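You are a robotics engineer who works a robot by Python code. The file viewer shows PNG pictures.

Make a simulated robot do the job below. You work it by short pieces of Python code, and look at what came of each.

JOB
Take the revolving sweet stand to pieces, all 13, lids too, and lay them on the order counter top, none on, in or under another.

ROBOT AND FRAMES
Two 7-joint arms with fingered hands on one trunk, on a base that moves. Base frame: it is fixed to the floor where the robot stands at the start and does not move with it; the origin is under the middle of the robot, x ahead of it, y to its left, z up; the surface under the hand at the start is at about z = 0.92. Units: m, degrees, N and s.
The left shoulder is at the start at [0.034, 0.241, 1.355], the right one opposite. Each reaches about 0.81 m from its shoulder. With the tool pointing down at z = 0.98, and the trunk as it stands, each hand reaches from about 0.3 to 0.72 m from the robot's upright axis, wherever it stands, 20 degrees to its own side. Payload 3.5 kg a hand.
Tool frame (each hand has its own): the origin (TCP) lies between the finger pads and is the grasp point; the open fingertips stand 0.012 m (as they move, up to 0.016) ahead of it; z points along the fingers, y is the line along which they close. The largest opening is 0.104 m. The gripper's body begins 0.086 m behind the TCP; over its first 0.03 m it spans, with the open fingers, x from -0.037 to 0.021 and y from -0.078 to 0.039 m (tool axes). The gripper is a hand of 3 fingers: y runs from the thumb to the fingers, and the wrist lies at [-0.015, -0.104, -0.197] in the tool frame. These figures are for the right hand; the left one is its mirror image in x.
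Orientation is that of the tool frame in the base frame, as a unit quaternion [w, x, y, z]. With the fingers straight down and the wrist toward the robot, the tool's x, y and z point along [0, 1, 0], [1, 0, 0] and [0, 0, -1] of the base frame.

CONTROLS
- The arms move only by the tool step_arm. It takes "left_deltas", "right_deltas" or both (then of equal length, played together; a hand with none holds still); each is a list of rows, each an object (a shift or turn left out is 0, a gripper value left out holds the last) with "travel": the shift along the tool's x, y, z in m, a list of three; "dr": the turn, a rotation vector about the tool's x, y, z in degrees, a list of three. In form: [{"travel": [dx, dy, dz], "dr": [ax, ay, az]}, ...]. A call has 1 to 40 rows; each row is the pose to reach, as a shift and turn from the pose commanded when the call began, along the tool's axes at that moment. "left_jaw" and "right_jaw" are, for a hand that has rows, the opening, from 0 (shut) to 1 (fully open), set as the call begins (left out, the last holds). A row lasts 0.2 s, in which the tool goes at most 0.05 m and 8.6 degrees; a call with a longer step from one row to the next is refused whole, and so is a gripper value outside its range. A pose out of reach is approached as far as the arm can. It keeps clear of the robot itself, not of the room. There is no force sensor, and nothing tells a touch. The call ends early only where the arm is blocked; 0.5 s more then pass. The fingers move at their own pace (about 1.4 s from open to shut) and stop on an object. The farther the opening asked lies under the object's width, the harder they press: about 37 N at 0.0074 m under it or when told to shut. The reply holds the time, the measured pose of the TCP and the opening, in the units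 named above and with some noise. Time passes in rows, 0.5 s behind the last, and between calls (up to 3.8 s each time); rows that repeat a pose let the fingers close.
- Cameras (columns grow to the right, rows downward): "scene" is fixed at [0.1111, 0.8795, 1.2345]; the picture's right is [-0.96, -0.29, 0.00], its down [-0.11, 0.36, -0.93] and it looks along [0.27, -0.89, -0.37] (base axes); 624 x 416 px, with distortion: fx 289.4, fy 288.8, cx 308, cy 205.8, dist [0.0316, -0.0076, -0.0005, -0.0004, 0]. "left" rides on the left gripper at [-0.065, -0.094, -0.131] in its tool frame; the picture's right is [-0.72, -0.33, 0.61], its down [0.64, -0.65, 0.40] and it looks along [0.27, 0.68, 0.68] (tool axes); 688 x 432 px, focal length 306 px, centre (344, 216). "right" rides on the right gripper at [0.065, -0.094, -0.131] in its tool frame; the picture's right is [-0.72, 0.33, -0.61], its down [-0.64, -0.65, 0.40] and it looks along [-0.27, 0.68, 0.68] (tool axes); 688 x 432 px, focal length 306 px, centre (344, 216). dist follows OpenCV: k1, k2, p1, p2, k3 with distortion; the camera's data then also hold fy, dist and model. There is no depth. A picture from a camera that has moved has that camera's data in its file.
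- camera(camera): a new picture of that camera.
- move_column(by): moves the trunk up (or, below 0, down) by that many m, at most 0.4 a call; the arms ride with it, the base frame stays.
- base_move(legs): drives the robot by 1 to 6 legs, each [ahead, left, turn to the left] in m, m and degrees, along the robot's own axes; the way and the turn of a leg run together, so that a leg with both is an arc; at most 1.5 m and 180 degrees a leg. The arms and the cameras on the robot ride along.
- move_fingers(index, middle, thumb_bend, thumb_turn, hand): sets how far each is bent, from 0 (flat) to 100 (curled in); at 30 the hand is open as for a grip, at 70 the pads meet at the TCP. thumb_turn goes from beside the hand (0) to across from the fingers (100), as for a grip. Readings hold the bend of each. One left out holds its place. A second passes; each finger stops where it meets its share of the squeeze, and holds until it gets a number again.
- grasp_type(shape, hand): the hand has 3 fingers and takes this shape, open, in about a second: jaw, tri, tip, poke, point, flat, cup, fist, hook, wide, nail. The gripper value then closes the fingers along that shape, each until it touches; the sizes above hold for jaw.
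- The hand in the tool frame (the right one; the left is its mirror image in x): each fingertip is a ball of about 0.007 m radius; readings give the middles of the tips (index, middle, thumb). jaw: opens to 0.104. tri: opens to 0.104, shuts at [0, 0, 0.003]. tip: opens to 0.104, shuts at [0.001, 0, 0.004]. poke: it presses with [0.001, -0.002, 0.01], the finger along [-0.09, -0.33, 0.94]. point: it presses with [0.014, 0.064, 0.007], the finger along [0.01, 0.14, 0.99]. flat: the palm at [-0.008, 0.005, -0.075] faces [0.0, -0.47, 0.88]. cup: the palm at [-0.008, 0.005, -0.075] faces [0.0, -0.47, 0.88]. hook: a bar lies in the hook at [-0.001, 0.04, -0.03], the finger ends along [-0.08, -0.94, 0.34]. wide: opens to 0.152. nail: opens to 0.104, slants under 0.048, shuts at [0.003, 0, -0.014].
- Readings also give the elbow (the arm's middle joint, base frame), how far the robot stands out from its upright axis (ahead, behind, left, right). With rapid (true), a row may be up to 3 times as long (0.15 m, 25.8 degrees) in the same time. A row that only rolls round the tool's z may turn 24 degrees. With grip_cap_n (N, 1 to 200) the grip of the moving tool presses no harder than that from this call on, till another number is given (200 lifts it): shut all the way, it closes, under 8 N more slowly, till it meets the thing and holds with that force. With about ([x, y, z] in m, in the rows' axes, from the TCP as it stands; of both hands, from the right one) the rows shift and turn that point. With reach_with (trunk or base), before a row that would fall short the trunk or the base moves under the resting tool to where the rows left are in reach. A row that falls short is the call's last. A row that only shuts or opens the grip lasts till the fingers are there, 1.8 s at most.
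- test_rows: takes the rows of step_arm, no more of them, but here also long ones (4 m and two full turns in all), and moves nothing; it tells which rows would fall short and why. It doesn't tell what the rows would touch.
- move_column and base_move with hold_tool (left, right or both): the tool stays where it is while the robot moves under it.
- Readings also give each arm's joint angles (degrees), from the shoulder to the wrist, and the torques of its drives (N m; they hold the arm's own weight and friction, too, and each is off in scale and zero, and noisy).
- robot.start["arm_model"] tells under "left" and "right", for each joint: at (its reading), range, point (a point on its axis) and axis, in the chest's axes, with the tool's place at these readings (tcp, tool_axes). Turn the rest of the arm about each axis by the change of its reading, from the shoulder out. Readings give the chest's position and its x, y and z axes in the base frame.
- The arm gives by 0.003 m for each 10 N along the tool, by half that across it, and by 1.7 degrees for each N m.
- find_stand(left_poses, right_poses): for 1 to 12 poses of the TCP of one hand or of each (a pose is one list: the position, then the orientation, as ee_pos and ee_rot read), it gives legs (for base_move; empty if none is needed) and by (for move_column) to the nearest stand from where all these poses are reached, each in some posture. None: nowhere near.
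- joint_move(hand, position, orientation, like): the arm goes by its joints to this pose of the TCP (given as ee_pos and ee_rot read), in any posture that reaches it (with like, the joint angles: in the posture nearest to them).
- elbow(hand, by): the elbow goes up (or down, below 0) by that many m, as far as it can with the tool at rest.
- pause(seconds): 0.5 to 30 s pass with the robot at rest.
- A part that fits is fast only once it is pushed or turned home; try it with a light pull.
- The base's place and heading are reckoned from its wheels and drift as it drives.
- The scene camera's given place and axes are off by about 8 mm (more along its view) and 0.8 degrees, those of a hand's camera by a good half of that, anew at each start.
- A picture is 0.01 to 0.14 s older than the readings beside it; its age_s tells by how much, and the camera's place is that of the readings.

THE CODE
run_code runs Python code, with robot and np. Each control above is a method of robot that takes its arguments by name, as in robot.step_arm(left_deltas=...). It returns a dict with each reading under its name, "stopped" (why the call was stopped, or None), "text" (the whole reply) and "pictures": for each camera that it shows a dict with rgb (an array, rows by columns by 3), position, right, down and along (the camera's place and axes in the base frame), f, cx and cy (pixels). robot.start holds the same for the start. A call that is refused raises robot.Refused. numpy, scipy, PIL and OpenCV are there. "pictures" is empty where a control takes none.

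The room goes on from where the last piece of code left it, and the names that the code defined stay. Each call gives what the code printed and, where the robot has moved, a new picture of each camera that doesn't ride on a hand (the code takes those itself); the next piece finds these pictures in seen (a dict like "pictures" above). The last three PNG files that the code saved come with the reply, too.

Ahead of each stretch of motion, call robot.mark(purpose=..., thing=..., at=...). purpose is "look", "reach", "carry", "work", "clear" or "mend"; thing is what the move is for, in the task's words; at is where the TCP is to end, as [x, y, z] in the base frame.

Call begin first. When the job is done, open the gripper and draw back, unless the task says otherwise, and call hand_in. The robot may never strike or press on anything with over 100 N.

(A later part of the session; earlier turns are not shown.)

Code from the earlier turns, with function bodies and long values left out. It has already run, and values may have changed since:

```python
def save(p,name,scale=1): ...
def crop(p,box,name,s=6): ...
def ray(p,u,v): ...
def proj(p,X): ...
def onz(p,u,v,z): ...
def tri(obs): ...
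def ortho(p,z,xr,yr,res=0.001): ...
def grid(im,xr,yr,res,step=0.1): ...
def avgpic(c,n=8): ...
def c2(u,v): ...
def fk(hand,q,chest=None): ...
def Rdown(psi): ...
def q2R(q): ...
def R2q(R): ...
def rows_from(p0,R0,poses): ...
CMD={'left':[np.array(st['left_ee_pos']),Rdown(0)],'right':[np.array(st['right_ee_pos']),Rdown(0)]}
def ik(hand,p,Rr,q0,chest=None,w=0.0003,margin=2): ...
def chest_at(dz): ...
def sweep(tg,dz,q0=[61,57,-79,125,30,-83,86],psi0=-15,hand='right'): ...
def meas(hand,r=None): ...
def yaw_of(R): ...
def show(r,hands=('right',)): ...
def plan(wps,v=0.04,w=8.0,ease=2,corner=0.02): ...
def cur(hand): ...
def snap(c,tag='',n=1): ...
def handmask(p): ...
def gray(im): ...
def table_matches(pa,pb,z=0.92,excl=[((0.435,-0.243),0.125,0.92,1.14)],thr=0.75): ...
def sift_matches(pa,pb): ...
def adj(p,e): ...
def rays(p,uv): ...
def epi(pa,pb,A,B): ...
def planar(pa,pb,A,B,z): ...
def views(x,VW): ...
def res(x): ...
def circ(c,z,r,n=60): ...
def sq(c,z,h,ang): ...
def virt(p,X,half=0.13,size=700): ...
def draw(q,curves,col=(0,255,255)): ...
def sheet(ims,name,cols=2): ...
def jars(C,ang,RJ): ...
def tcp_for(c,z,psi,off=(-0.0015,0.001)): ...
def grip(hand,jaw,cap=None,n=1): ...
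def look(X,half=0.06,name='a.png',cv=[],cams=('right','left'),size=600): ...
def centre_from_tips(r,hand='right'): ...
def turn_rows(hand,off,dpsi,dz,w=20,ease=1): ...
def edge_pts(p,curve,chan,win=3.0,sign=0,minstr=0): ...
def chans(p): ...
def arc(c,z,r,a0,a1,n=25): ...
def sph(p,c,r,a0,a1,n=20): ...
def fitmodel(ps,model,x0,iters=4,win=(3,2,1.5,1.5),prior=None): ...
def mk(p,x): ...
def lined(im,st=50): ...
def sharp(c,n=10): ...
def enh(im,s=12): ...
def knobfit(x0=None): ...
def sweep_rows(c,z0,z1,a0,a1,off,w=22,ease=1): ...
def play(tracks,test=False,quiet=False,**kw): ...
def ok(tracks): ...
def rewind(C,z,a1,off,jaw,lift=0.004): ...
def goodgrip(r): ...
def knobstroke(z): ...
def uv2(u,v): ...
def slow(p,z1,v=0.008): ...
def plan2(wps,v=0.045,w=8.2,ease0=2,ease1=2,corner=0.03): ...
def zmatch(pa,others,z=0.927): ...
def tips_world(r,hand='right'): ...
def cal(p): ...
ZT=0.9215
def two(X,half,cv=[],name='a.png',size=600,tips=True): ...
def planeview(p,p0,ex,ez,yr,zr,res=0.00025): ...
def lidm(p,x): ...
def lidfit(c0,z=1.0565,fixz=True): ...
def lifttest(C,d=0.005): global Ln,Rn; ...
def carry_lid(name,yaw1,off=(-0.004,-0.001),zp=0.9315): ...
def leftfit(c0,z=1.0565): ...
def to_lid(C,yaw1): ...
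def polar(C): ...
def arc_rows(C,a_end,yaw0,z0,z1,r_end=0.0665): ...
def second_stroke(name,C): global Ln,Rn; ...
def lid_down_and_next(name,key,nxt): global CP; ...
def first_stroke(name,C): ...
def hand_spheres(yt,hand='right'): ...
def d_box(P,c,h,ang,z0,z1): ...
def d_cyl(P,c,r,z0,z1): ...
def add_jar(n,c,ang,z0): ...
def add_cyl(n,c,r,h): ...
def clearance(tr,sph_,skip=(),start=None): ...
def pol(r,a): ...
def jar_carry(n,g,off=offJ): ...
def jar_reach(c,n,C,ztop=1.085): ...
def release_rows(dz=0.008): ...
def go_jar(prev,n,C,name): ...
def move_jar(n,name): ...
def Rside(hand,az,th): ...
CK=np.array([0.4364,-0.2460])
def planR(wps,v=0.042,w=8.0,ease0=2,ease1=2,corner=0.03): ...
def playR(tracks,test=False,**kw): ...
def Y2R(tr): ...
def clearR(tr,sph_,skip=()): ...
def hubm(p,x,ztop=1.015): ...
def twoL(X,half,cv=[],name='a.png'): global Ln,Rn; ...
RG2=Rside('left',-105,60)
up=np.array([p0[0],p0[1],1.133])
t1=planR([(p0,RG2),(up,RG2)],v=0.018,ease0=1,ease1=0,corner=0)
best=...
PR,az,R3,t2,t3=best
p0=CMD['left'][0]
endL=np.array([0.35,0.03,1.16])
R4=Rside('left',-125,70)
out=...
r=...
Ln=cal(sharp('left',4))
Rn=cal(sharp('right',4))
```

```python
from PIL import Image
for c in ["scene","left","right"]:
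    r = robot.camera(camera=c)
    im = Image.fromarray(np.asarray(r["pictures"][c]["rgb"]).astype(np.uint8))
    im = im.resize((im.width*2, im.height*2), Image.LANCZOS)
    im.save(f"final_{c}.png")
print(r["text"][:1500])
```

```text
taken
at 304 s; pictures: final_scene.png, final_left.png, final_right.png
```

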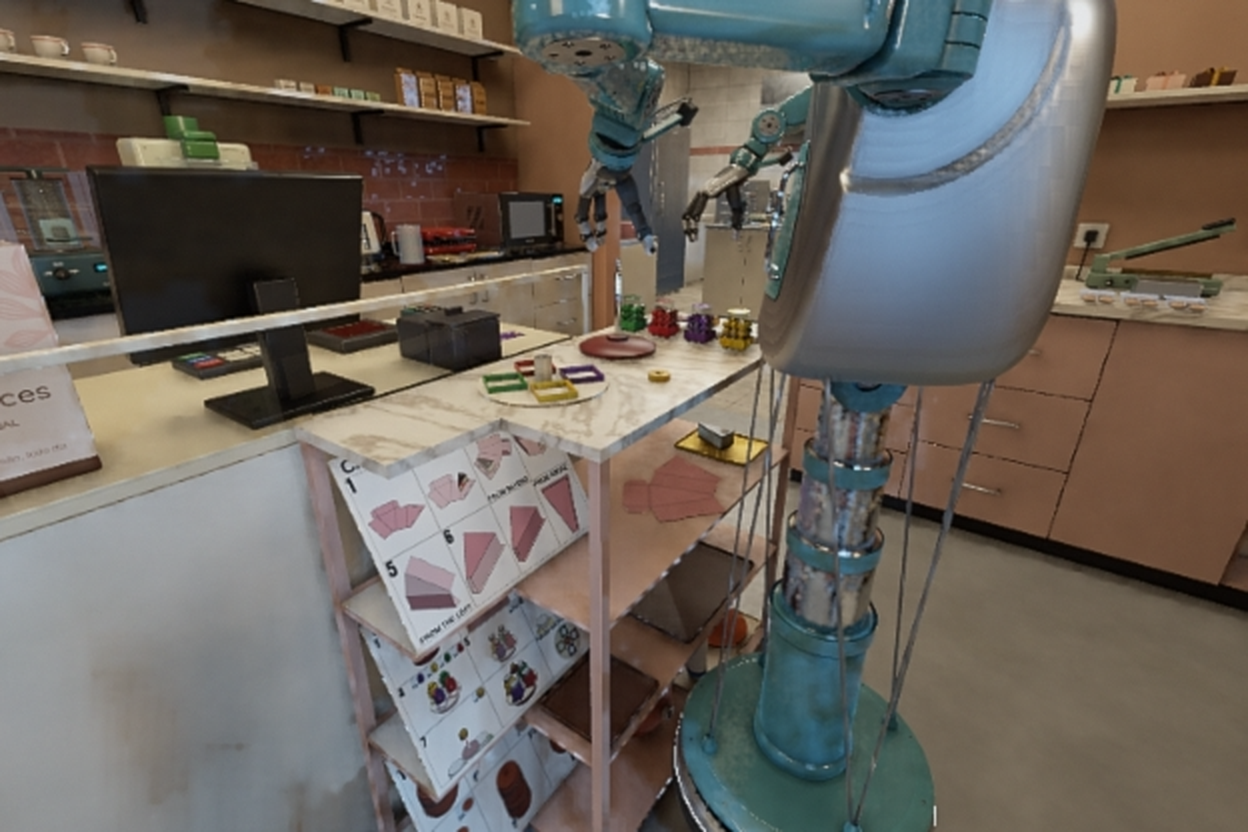

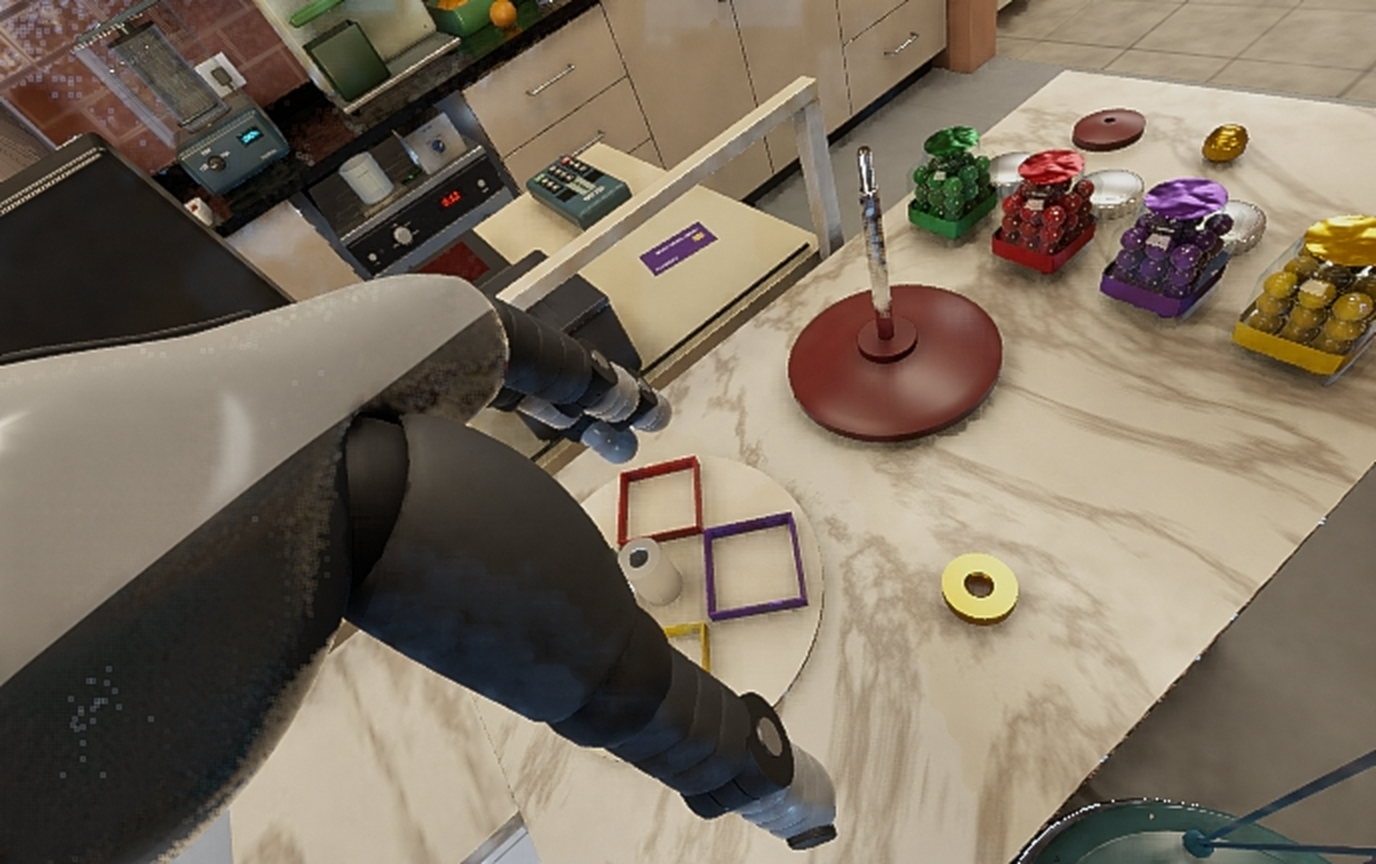

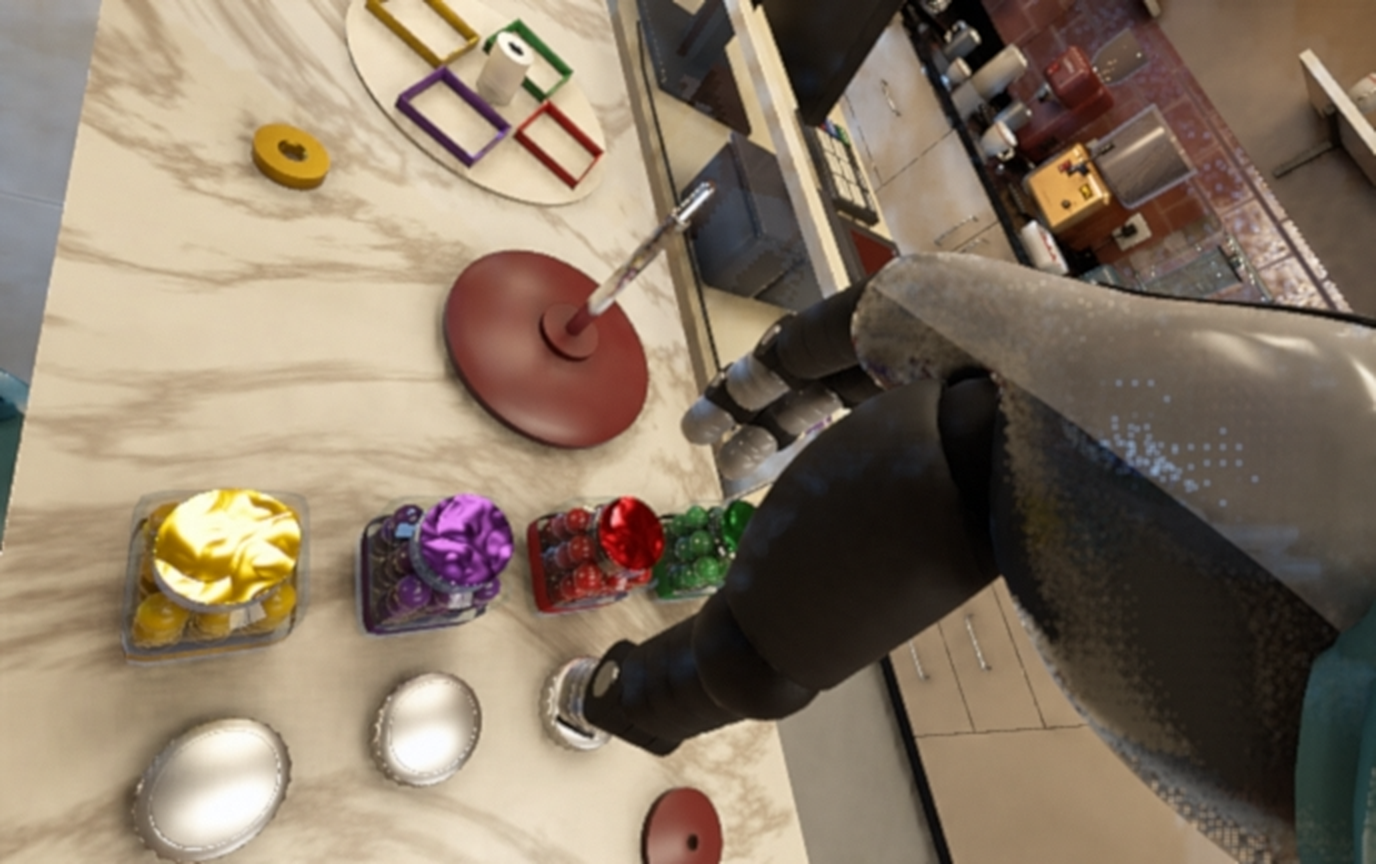

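Request:
hand_in()

```text
Handed in.
```

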